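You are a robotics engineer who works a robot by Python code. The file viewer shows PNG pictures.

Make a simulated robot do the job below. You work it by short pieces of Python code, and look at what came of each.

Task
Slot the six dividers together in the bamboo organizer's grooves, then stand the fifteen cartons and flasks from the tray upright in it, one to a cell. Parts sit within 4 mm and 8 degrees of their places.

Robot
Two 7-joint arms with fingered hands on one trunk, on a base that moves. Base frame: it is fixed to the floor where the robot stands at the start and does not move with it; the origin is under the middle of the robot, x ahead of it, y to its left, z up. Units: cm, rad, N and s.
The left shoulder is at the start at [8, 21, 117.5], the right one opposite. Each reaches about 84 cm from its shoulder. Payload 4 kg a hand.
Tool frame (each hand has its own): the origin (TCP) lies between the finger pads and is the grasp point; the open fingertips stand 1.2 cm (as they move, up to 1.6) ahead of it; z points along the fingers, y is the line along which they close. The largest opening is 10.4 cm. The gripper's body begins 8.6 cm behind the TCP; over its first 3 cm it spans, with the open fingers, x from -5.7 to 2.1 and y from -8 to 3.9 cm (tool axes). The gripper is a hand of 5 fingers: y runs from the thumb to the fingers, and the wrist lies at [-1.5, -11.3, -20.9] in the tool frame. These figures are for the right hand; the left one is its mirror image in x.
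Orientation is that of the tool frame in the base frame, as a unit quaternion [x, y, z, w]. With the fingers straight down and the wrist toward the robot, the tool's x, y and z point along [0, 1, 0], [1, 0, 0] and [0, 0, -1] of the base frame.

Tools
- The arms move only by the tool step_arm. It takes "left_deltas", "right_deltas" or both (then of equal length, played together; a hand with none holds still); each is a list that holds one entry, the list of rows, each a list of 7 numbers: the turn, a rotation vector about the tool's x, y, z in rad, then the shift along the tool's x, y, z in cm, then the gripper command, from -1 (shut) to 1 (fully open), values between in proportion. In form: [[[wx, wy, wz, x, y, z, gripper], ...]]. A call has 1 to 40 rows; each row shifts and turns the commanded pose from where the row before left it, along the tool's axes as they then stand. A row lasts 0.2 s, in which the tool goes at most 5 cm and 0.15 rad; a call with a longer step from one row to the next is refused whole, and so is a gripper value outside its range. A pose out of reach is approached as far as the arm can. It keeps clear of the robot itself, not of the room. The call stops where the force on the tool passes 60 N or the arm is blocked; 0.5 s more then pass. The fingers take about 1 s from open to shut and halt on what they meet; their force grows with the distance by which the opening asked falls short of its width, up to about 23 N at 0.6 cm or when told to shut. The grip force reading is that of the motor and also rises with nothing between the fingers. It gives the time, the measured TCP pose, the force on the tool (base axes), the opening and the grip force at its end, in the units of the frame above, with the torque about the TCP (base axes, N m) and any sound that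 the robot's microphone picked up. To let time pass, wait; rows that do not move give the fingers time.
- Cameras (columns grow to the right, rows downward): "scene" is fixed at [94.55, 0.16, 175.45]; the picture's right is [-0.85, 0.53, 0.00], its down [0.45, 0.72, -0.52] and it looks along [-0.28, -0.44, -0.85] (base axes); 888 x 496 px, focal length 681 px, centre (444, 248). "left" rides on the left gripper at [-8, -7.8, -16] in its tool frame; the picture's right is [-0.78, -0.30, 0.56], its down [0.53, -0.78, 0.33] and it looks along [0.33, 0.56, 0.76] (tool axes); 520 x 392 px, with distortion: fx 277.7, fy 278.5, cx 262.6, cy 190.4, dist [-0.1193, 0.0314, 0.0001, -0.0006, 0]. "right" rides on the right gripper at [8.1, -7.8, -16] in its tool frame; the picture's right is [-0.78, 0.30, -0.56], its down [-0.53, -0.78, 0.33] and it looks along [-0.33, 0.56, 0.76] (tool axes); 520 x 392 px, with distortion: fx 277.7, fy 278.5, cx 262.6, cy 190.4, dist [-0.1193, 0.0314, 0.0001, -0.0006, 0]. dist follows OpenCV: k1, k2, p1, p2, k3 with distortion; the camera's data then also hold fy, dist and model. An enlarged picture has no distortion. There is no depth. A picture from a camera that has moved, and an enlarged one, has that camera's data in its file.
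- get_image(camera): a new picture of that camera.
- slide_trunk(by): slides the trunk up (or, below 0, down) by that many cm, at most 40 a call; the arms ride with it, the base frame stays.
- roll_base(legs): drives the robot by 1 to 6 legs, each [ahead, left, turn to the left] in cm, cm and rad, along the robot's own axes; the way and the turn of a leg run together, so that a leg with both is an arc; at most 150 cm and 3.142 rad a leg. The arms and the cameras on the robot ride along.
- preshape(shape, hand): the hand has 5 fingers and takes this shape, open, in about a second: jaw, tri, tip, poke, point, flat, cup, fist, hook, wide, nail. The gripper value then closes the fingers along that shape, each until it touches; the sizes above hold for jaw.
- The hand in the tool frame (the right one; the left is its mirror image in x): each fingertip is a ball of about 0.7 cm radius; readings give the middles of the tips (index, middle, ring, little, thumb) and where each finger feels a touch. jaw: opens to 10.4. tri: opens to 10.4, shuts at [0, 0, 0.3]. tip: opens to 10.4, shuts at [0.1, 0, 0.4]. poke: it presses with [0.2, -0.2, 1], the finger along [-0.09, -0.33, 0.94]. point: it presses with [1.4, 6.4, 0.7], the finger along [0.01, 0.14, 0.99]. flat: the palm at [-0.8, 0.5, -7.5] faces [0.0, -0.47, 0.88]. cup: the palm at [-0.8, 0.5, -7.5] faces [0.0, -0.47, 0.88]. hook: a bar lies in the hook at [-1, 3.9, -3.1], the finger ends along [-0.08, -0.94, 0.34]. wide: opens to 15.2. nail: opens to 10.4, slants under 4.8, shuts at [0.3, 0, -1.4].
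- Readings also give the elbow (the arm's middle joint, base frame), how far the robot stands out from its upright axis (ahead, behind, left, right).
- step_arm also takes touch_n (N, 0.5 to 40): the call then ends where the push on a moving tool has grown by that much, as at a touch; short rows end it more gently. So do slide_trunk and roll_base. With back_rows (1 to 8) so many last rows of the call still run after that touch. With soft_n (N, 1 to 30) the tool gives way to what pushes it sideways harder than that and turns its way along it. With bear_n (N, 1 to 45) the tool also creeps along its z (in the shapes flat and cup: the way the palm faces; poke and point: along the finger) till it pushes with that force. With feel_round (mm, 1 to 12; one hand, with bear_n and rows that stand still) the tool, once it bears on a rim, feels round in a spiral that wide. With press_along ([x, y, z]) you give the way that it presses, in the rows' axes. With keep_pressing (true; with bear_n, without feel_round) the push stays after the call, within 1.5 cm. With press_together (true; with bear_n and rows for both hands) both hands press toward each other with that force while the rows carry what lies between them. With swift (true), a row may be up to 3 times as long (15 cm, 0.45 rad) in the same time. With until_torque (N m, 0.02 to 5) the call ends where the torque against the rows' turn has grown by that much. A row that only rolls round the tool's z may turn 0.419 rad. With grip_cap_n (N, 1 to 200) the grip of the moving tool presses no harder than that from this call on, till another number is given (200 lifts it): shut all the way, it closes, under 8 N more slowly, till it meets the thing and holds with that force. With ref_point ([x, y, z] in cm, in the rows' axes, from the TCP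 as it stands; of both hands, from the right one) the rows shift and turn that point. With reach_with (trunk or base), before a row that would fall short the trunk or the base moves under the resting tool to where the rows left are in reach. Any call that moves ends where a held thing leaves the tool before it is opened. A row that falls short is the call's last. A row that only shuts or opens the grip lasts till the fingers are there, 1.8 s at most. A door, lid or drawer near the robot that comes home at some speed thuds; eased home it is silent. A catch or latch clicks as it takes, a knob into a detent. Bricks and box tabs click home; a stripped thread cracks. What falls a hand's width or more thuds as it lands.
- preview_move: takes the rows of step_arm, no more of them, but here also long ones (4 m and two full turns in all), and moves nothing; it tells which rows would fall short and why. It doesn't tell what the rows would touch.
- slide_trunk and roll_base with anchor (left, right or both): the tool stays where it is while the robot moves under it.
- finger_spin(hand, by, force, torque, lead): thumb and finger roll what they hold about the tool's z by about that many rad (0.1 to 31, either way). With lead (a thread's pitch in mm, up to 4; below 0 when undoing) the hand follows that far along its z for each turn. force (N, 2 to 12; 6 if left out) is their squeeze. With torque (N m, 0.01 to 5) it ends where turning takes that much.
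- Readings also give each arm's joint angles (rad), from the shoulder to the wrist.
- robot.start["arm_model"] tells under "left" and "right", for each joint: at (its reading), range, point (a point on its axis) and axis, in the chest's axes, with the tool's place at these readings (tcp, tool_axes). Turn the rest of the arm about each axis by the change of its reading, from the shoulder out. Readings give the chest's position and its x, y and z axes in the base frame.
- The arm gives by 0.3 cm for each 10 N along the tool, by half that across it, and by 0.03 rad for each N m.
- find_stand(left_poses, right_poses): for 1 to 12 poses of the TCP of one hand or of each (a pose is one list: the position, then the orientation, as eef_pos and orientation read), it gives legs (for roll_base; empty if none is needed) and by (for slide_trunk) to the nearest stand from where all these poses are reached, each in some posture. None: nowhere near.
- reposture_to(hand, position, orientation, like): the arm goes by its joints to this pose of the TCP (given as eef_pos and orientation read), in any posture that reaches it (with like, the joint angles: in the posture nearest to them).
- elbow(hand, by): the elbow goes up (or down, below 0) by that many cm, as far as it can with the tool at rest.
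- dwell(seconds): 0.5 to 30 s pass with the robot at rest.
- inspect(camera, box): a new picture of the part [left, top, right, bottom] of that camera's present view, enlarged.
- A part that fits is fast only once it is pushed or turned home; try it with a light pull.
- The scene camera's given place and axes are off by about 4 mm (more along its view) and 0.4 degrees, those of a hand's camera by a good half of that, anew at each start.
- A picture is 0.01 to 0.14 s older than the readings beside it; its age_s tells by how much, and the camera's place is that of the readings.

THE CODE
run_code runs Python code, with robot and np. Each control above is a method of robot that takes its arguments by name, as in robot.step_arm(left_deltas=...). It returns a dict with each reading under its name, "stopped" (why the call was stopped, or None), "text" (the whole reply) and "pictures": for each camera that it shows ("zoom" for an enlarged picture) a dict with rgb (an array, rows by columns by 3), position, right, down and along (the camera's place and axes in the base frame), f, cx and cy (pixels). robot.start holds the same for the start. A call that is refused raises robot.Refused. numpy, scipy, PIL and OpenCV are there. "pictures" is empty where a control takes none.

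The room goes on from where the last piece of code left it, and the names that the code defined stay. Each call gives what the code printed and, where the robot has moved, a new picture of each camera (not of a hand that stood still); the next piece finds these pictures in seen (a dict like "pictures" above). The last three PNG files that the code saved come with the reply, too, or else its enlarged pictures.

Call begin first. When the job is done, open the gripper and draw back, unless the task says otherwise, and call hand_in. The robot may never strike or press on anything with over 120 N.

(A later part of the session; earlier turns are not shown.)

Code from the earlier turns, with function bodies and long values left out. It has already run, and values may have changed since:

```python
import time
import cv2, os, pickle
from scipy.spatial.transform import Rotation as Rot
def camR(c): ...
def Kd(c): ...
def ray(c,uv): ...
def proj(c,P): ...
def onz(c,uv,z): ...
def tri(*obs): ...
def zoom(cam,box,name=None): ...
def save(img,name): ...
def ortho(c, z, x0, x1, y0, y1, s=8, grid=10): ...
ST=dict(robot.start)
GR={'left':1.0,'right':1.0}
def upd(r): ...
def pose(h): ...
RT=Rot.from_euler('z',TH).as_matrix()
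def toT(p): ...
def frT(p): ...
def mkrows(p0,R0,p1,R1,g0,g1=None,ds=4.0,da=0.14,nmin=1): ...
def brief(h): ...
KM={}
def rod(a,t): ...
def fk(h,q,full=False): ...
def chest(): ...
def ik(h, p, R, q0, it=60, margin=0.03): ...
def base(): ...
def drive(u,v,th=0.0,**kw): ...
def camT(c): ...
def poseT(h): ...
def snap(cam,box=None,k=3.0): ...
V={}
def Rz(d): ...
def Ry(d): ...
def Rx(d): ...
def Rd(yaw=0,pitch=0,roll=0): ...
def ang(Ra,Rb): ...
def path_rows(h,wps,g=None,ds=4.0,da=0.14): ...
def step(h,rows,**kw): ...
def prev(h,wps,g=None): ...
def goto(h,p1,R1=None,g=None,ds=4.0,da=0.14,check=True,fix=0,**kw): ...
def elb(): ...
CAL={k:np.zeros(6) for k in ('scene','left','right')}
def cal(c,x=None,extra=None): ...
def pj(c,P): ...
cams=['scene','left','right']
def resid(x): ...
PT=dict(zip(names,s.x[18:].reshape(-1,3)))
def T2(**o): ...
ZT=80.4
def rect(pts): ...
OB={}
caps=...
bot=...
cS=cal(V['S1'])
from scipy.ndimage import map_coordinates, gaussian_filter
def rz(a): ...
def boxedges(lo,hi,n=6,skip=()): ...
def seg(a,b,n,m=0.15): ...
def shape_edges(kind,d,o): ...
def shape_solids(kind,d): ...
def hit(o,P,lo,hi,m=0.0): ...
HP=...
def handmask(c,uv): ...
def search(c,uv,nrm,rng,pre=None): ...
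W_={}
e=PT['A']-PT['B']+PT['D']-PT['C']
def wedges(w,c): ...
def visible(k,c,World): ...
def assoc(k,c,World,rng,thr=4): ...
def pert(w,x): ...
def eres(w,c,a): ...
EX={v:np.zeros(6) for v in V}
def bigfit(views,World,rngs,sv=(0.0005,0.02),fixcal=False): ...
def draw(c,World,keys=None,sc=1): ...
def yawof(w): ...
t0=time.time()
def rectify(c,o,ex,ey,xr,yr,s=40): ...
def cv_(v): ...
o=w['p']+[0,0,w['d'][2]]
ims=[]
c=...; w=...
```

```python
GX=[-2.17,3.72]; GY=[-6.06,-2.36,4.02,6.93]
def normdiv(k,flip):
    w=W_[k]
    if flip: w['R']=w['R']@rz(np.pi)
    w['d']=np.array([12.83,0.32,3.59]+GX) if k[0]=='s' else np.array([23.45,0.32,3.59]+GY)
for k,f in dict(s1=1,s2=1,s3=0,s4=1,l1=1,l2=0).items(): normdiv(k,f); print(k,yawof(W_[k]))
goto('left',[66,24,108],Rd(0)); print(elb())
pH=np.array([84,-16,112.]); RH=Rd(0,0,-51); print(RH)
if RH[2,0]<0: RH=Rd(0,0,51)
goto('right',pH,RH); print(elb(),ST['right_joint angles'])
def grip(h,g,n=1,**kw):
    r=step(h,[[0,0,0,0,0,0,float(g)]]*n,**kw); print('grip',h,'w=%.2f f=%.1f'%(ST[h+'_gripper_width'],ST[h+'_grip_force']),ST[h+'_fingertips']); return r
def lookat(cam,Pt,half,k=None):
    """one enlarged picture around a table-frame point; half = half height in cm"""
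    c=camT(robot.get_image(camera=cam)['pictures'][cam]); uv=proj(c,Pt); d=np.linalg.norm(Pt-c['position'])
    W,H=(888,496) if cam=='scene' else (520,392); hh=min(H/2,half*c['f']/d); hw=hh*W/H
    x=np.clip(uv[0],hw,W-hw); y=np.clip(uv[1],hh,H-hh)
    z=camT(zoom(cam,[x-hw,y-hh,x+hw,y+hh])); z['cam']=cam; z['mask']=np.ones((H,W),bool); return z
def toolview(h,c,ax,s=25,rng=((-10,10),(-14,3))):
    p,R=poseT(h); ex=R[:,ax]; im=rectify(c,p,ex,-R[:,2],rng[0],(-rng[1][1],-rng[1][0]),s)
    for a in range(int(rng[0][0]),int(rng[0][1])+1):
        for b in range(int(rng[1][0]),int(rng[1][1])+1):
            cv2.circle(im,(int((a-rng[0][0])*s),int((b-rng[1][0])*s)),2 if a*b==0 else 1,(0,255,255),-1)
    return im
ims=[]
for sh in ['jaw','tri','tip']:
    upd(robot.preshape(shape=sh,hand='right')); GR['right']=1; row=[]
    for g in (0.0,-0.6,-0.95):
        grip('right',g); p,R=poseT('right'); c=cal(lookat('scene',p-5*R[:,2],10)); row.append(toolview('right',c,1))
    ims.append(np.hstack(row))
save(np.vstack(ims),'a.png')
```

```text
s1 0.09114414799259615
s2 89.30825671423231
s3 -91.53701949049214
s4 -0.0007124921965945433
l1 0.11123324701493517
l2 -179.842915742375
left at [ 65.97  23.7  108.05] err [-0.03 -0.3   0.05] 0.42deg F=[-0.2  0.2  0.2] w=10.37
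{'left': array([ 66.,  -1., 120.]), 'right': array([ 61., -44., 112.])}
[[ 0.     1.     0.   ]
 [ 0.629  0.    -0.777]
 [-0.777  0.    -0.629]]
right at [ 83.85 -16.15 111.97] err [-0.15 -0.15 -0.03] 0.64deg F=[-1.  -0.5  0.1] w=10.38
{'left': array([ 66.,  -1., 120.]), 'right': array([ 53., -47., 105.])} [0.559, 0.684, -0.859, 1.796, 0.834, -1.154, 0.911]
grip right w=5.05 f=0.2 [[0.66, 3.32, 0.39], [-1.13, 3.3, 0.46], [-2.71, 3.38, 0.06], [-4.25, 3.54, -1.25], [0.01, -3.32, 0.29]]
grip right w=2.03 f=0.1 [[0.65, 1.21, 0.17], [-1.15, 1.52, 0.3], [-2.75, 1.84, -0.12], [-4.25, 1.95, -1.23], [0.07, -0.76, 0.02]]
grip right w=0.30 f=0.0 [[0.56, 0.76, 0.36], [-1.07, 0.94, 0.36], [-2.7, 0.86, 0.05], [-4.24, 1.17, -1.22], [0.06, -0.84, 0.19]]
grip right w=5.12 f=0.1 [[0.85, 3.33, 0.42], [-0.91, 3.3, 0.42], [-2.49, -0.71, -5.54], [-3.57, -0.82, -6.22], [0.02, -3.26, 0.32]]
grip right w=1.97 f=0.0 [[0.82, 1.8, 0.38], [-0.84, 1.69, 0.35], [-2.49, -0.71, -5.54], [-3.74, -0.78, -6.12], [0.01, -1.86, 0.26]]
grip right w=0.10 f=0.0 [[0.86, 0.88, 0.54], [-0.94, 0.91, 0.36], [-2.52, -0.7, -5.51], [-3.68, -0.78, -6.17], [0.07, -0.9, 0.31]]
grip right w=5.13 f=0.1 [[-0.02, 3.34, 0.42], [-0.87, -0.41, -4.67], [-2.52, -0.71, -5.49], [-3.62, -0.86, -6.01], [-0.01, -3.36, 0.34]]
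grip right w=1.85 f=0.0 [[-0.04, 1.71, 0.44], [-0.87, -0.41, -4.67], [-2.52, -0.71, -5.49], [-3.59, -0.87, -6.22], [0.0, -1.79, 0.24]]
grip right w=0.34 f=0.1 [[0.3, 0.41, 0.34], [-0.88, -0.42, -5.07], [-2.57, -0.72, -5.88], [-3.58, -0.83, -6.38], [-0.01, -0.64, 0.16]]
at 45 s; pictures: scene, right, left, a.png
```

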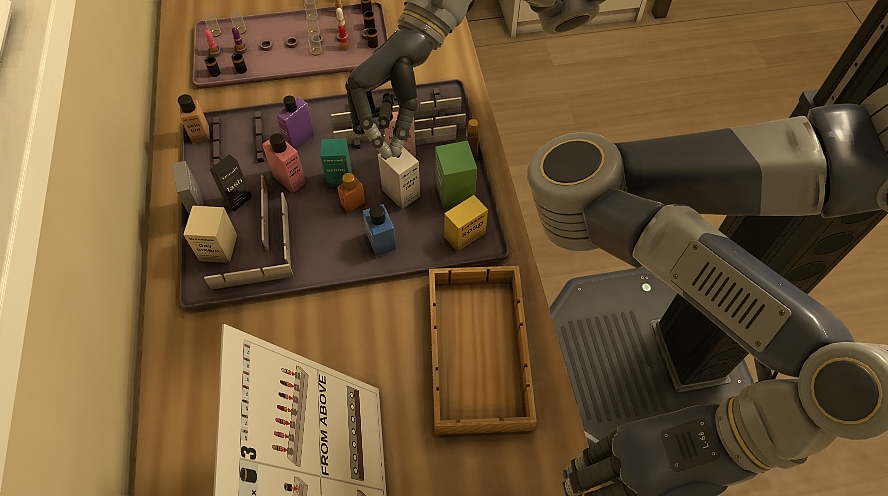

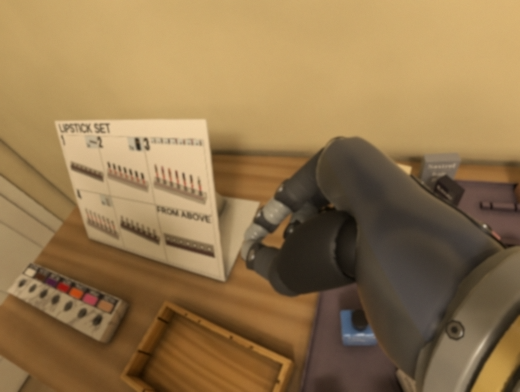

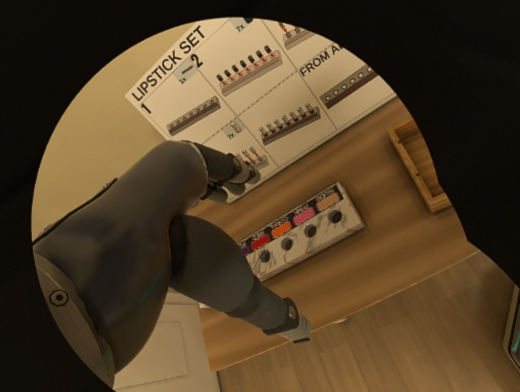

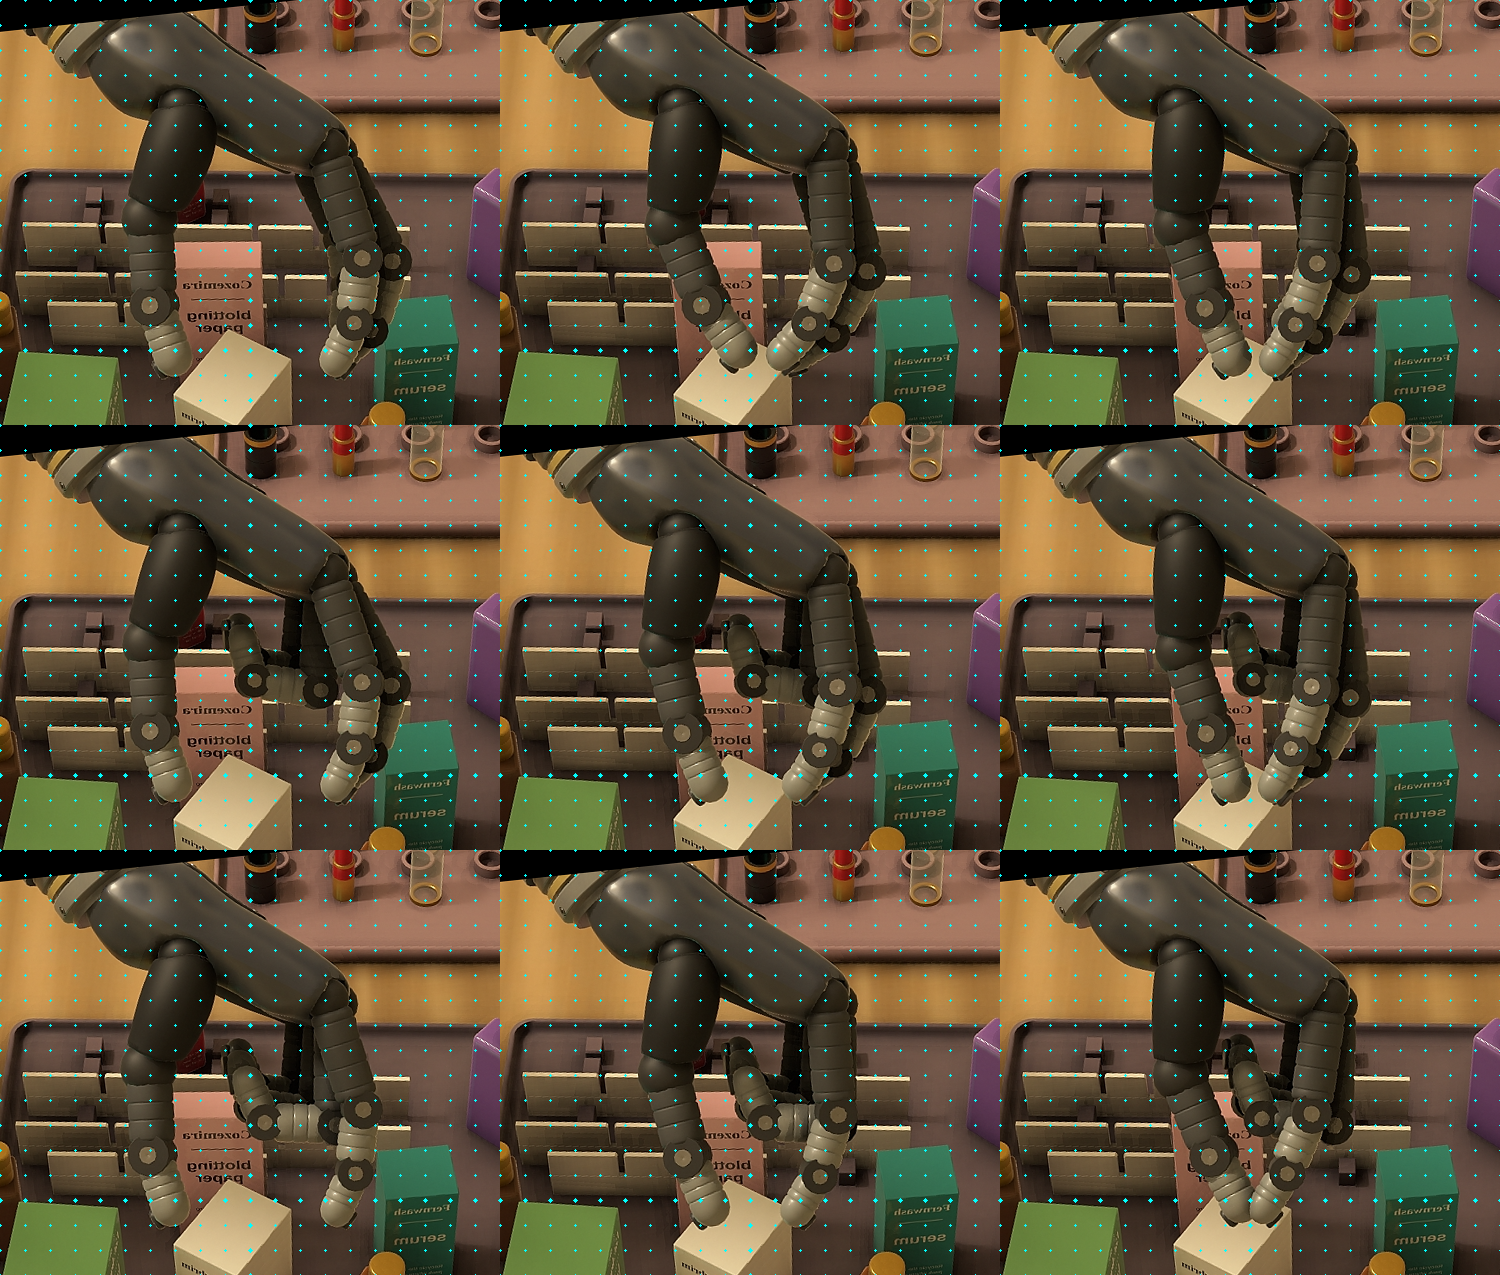

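```python
print(ST['text'])
def chestT():
    p,R=chest(); return toT(p),RT.T@R
def chest_at(u,v,th,z): return np.array([u,v,z],float),Rz(th)
def armpts(h,q,ch):
    p,R,pts,axs=fk(h,q,True); return ch[0]+pts@ch[1].T
def qcost(h,q,ch):
    m=KM[h]; mar=np.minimum(q-m['rng'][:,0],m['rng'][:,1]-q)
    return mar.min()
rngg=np.random.default_rng(0)
def iks(h,p,R,ch=None,n=24):
    ch=ch or chestT(); pc=ch[1].T@(np.asarray(p,float)-ch[0]); Rc=ch[1].T@R; out=[]
    for i in range(n):
        q0=np.array([0.3,0.7,-0.5,1.4,0.3,-1.2,0])*(1 if h=='right' else np.array([-1,1,-1,1,-1,1,-1]))+rngg.normal(size=7)*np.array([.7,.6,.9,.4,1.2,.7,1.2])
        q,e=ik(h,pc,Rc,q0)
        if e<0.1: out.append((qcost(h,q,ch),q,armpts(h,q,ch)[3]))
    out.sort(key=lambda t:-t[0]); return out
for m,q,e in iks('left',[70,20,108],Rd(0))[:12]: print(round(m,2),q,e)
```

```text
time_s: 45.4
left_eef_pos: [70.02, -3.01, 108.06]
left_orientation: [0.832, 0.555, -0.001, -0.001]
left_contact_force: [-0.1, 0.1, 0.3]
left_mean force: [0.15, 0.01, 0.01]
left_torque: [-0.03, 0.0, -0.01]
left_gripper_width: 10.37
left_grip_force: 0.1
left_shape: jaw
left_fingertips: [[-0.61, 5.82, 0.32], [1.09, 5.94, 0.28], [2.73, 5.99, 0.0], [4.26, 5.61, -1.86], [-0.08, -5.89, 0.19]]
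left_joint angles: [-0.173, 1.255, 1.415, 2.147, -0.703, -2.019, -1.67]
left_elbow: [60.64, -25.9, 119.99]
right_eef_pos: [71.53, -46.63, 111.97]
right_orientation: [0.752, 0.501, 0.358, -0.236]
right_contact_force: [-0.6, 0.7, -0.2]
right_mean force: [-0.14, -0.1, 0.1]
right_torque: [-0.02, 0.02, 0.0]
right_gripper_width: 0.34
right_grip_force: 0.1
right_shape: tip
right_fingertips: [[0.3, 0.41, 0.34], [-0.88, -0.42, -5.07], [-2.57, -0.72, -5.88], [-3.58, -0.83, -6.38], [-0.01, -0.64, 0.16]]
right_joint angles: [0.559, 0.684, -0.859, 1.796, 0.834, -1.154, 0.909]
right_elbow: [31.05, -63.17, 105.41]
right joints allow a turn about the tool's z of: [2.443, -3.316]
trunk travel left (down, up): [-67.1, 16.9]
robot x, y, heading: [22.09, -25.93, -0.388]
stands out: [57.7, 27.0, 45.0, 38.6]
chest position: [22.71, -25.44, 129.6]
chest axes: [[0.9254, -0.3791, -0.0026], [0.3791, 0.9254, -0.0001], [0.0024, -0.0009, 1.0]]
0.43 [-0.417  1.663  1.648  2.139  2.173  1.564  1.386] [ 64.911  -7.692 132.487]
0.41 [-0.407  1.755  1.701  2.139 -1.017 -1.486 -1.807] [ 64.669  -7.255 135.33 ]
0.4 [-0.407  1.762  1.704  2.139 -1.02  -1.48  -1.81 ] [ 64.642  -7.223 135.525]
0.27 [ 1.597  0.931 -1.187  2.139  0.973 -1.555  0.225] [ 35.977  29.793 111.013]
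0.25 [-1.56  -0.902  1.982  2.138  0.956 -1.582  0.205] [ 36.375  29.212 110.271]
0.22 [-0.416  1.371  1.487  2.139 -0.787 -1.789 -1.569] [ 64.472  -7.489 123.457]
0.19 [-1.676 -0.745  2.16   2.138  0.849 -1.722  0.095] [ 38.854  25.779 106.712]
0.14 [-1.73  -0.696  2.233  2.138  0.809 -1.766  0.053] [ 39.788  24.496 105.709]
0.13 [-0.398  1.235  1.407  2.139 -0.684 -1.881 -1.464] [ 63.653  -6.569 119.377]
0.13 [ 1.208  0.576 -0.652  2.139  0.683 -1.882 -0.075] [ 42.625  20.656 103.503]
0.1 [ 1.149  0.553 -0.581  2.139  0.651 -1.906 -0.107] [ 43.307  19.738 103.133]
0.06 [ 1.027  0.519 -0.436  2.139  0.591 -1.947 -0.169] [ 44.595  18.007 102.582]
at 45 s; pictures: none, as the robot has not moved
```

```python
def repost(h,p,R,like=None):
    kw={} if like is None else dict(like=[float(x) for x in like])
    r=upd(robot.reposture_to(hand=h,position=frT(p).tolist(),orientation=Rot.from_matrix(RT@R).as_quat().tolist(),**kw))
    print('repost',h,r['stopped'],np.round(poseT(h)[0],2),ST[h+'_joint angles'],elb()); return r
goto('left',[68,24,114],Rd(0))
repost('left',[70,24,112],Rd(0),[1.5,1.0,-1.15,2.1,0.97,-1.55,0.2])
upd(robot.preshape(shape='tri',hand='right')); GR['right']=1
grip('right',-0.6)
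# present the back of the fingers to the scene camera
RH2=Rd(90,51,0); print(RH2)
print(prev('right',[(np.array([84,-16,112.]),RH2)]))
```

```text
left at [ 68.28  24.08 114.  ] err [ 0.28  0.08 -0.  ] 0.25deg F=[-0.6 -0.1  0.1] w=10.37
repost left None [ 69.95  24.03 111.92] [1.569, 1.018, -0.984, 2.033, 1.121, -1.644, 0.12] {'left': array([ 37.,  31., 113.]), 'right': array([ 53., -47., 105.])}
grip right w=2.00 f=0.1 [[0.9, 1.84, 0.43], [-0.81, 1.73, 0.36], [-2.44, -0.71, -5.52], [-3.65, -0.82, -6.18], [-0.07, -1.74, 0.26]]
[[-1.     0.     0.   ]
 [ 0.     0.629  0.777]
 [ 0.     0.777 -0.629]]
every row is in reach
at 55 s; pictures: scene, right, left
```

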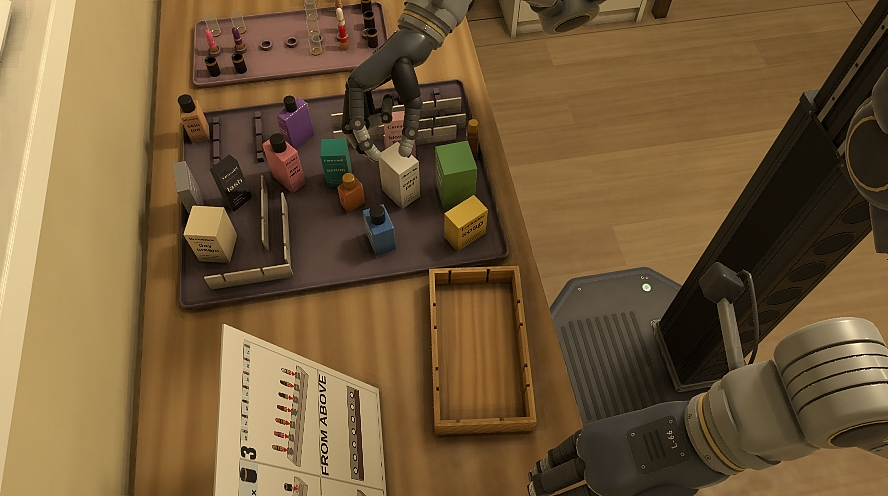

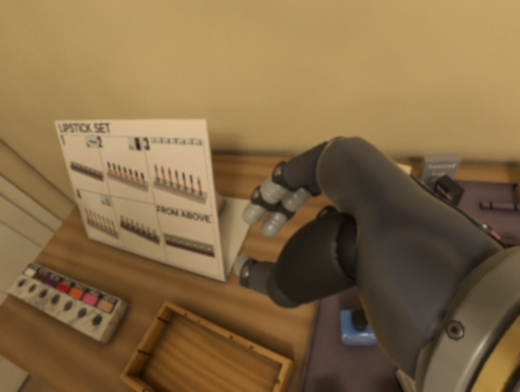

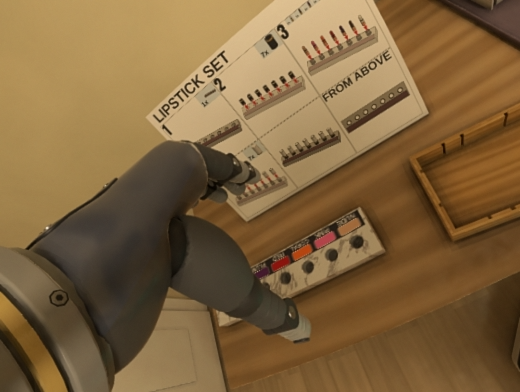

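```python
goto('right',[84,-16,112.],RH2); print(elb())
ims=[]
for sh in ['tri','tip']:
    upd(robot.preshape(shape=sh,hand='right')); GR['right']=1; row=[]
    for g in (0.3,-0.3,-0.8):
        grip('right',g); p,R=poseT('right'); c=cal(lookat('scene',p-5*R[:,2],10)); row.append(toolview('right',c,0))
    ims.append(np.hstack(row))
save(np.vstack(ims),'a.png')
```

```text
right at [ 83.76 -15.94 111.91] err [-0.24  0.06 -0.09] 0.63deg F=[ 0.2  0.7 -0.7] w=1.98
{'left': array([ 37.,  31., 113.]), 'right': array([ 57., -46., 108.])}
grip right w=6.69 f=0.1 [[0.9, 4.06, 0.4], [-0.94, 4.16, 0.42], [-2.5, -0.7, -5.59], [-3.65, -0.82, -6.18], [-0.01, -4.03, 0.27]]
grip right w=3.55 f=0.1 [[0.85, 2.52, 0.4], [-0.86, 2.42, 0.38], [-2.53, -0.69, -5.46], [-3.65, -0.82, -6.18], [-0.05, -2.5, 0.28]]
grip right w=0.95 f=0.0 [[0.93, 1.18, 0.42], [-0.86, 1.25, 0.38], [-2.53, -0.69, -5.46], [-3.65, -0.82, -6.18], [0.03, -1.15, 0.23]]
grip right w=6.97 f=0.0 [[-0.08, 4.02, 0.41], [-0.9, -0.36, -4.68], [-2.53, -0.69, -5.46], [-3.7, -0.87, -6.2], [-0.07, -4.15, 0.25]]
grip right w=3.42 f=0.1 [[0.08, 2.32, 0.29], [-0.93, -0.45, -4.81], [-2.54, -0.7, -5.53], [-3.63, -0.78, -6.2], [-0.06, -2.44, 0.27]]
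grip right w=0.95 f=0.0 [[0.08, 0.93, 0.3], [-0.93, -0.45, -4.81], [-2.54, -0.7, -5.53], [-3.72, -0.83, -6.21], [0.05, -0.87, 0.24]]
at 68 s; pictures: scene, right, a.png
```

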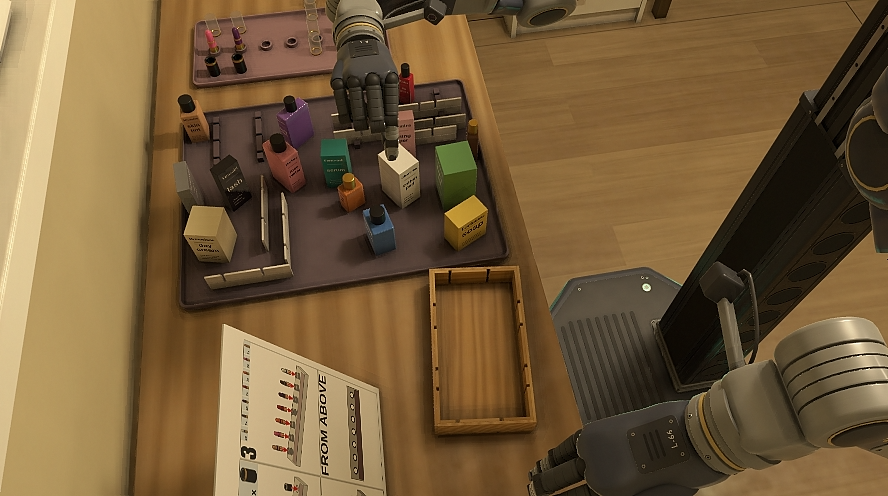

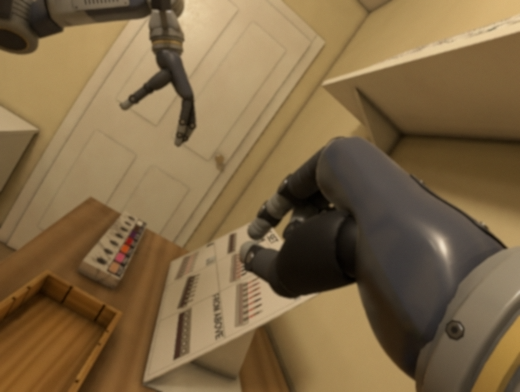

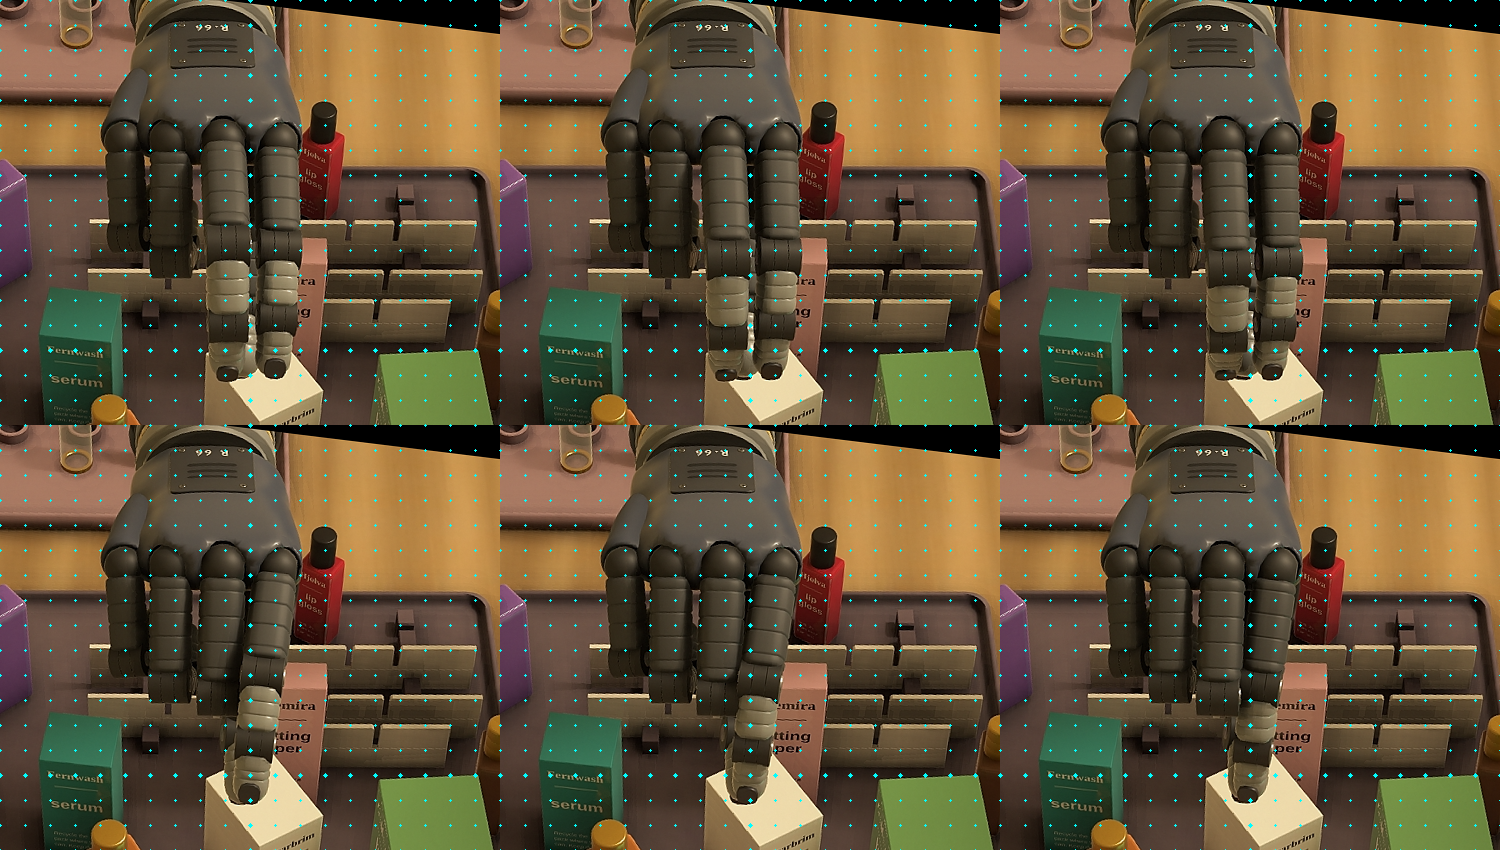

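```python
cA=cal(snap('right',[250,0,520,200],1.9)); save(cA['rgb'],'a.png')
goto('right',[80,-30,118.],Rd(45,55,0)); print(elb())
cB=cal(snap('right',[0,0,520,392],1.0)); save(cB['rgb'],'b.png')
```

```text
right at [ 79.86 -30.   118.48] err [-0.14 -0.    0.48] 0.19deg F=[-0.8  0.6  0. ] w=1.08
{'left': array([ 37.,  31., 113.]), 'right': array([ 42., -44., 101.])}
at 70 s; pictures: scene, right, a.png, b.png
```

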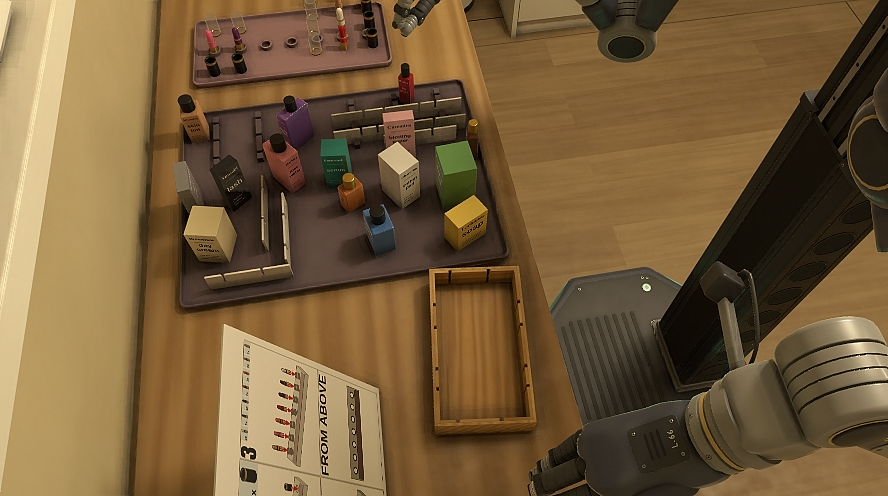

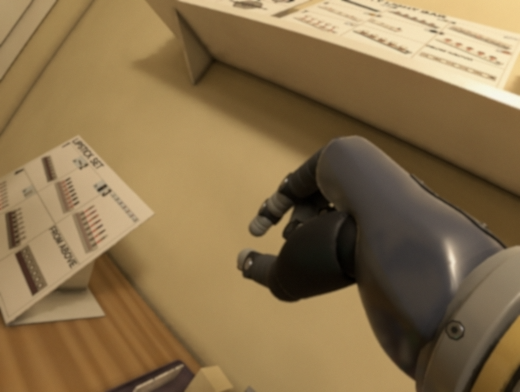

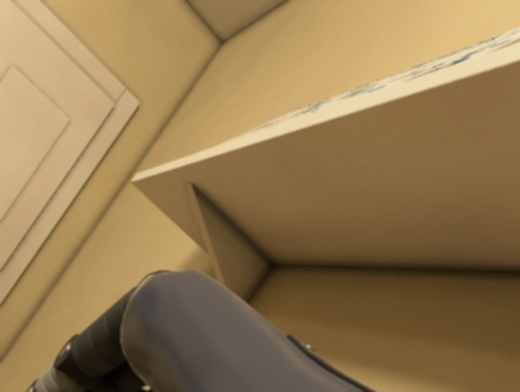

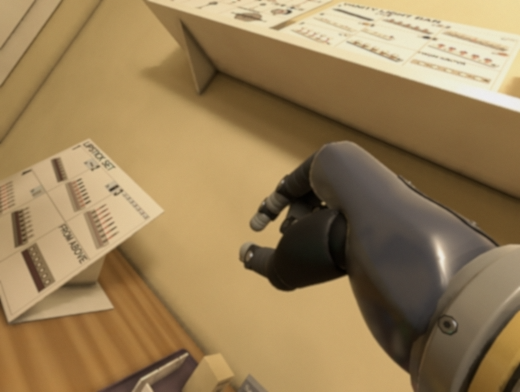

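```python
print(tri((cA,(190,181)),(cB,(180,20))),tri((cA,(274,263)),(cB,(217,70))))
print('stand top corner',tri((cB,(163,210)),(cal(V['S1']),(236,1076))))
print(prev('right',[(np.array([80,-30,124.]),Rd(45,80,0))]))
goto('right',[80,-30,124.],Rd(45,80,0)); print(elb())
c=snap('right',[60,0,520,200],3); save(c['rgb'],'a.png')
```

```text
(array([103.026,  31.986, 148.473]), [0.13, 0.13]) (array([124.561,  33.871, 149.462]), [0.28, 0.28])
stand top corner (array([104.932,   0.742, 106.46 ]), [0.25, 0.25])
every row is in reach
right at [ 80.06 -29.97 123.6 ] err [ 0.06  0.03 -0.4 ] 0.33deg F=[ 0.1 -0.5 -0.2] w=1.08
{'left': array([ 37.,  31., 113.]), 'right': array([ 41., -40., 100.])}
at 71 s; pictures: scene, right, a.png
```

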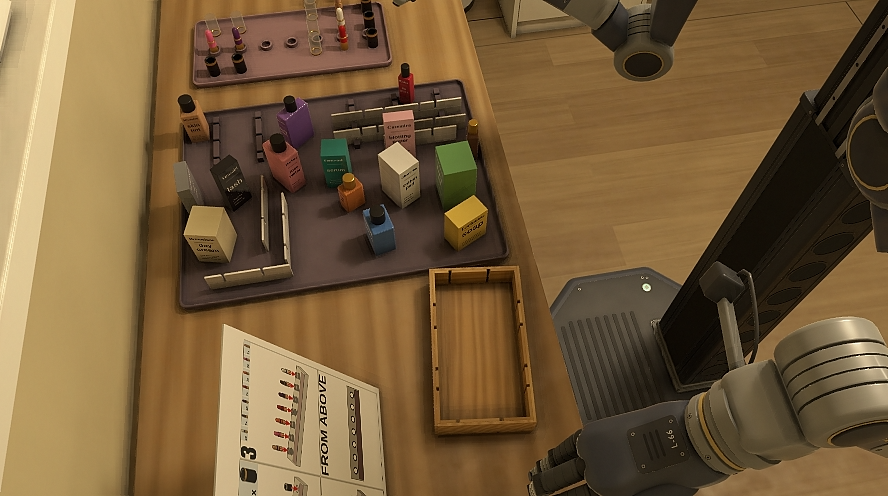

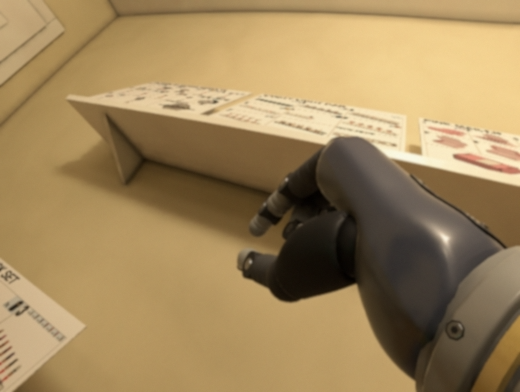

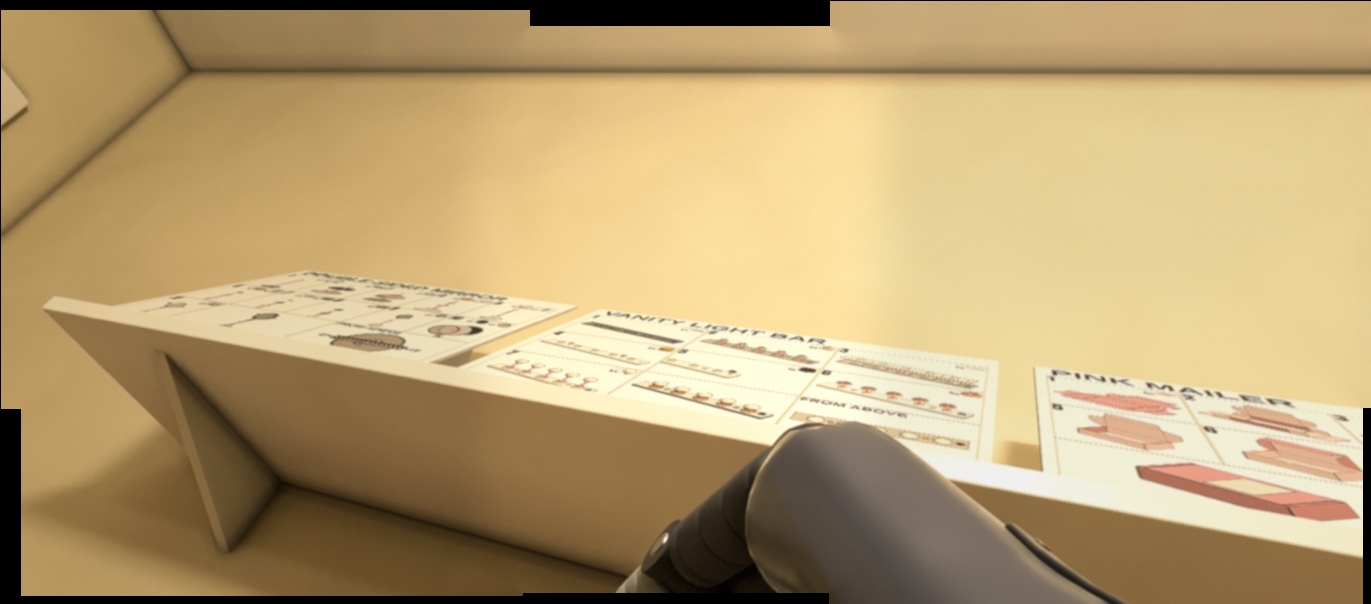

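```python
goto('right',[80,-44,126.],Rd(-5,80,0)); print(elb())
c=snap('right',[60,0,520,200],3); save(c['rgb'],'a.png')
```

```text
right at [ 80.02 -44.14 126.05] err [ 0.02 -0.14  0.05] 0.31deg F=[0.5 0.4 0. ] w=1.08
{'left': array([ 37.,  31., 113.]), 'right': array([ 36., -34., 100.])}
at 73 s; pictures: scene, right, a.png
```

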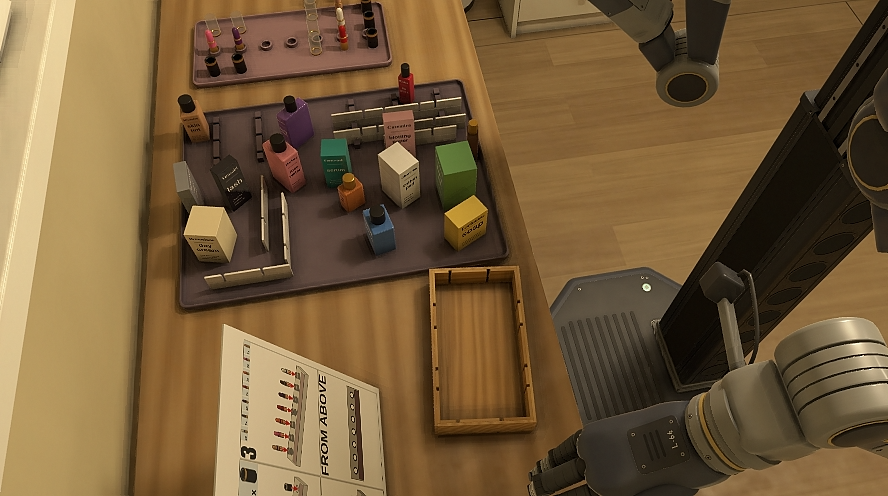

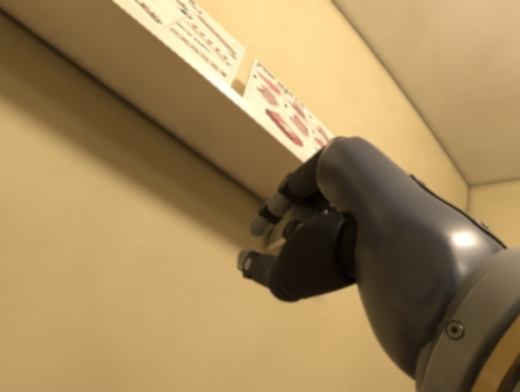

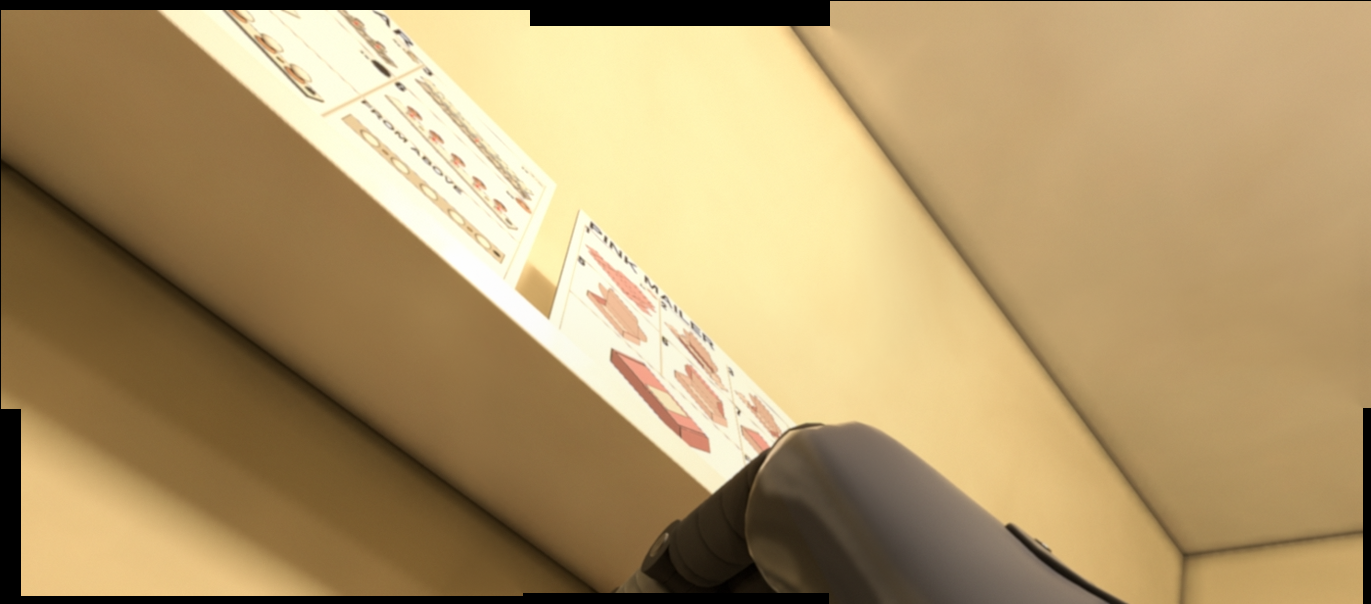

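```python
goto('right',[76,-46,114.],Rd(20,10,0)); print(elb(),ST['right_joint angles'])
upd(robot.preshape(shape='tri',hand='left')); GR['left']=1; grip('left',-0.78)
def O2T(x,y,z=0): w=W_['org']; return w['p']+w['R']@np.array([x,y,z])
YO=yawof(W_['org']); print(YO)
goto('left',O2T(-2.17,0,12),Rd(YO)); print(elb(),ST['left_joint angles'])
c=snap('left',[180,60,520,392],3); V['L6']=c; save(c['rgb'],'a.png')
ims=[cv2.resize(lookat('left',O2T(*q),1.3)['rgb'],None,fx=1.3,fy=1.3) for q in [(6.2,-6.06,3.5),(3.72,-11.5,3.5),(6.2,-2.36,3.5),(-2.17,-11.5,3.5)]]
save(np.vstack([np.hstack(ims[:2]),np.hstack(ims[2:])]),'b.png')
```

```text
right at [ 75.91 -45.91 113.86] err [-0.09  0.09 -0.14] 0.40deg F=[-0.2  1.2 -0.4] w=1.08
{'left': array([ 37.,  31., 113.]), 'right': array([ 47., -53., 107.])} [1.037, 0.761, -0.531, 1.991, 0.972, -1.777, -0.206]
grip left w=0.86 f=0.0 [[-0.87, 0.9, 0.28], [0.97, 0.83, 0.33], [2.51, -0.67, -5.79], [3.66, -0.78, -6.4], [-0.03, -0.56, 0.1]]
-7.839743704747977
left at [72.47 -1.36 92.49] err [-0.07  0.07  0.18] 0.34deg F=[ 0.2 -0.9 -0.5] w=1.03
{'left': array([ 39.,  19., 102.]), 'right': array([ 47., -53., 107.])} [1.344, 0.438, -1.813, 2.028, 0.147, -1.314, 0.496]
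at 82 s; pictures: scene, right, left, a.png, b.png
```

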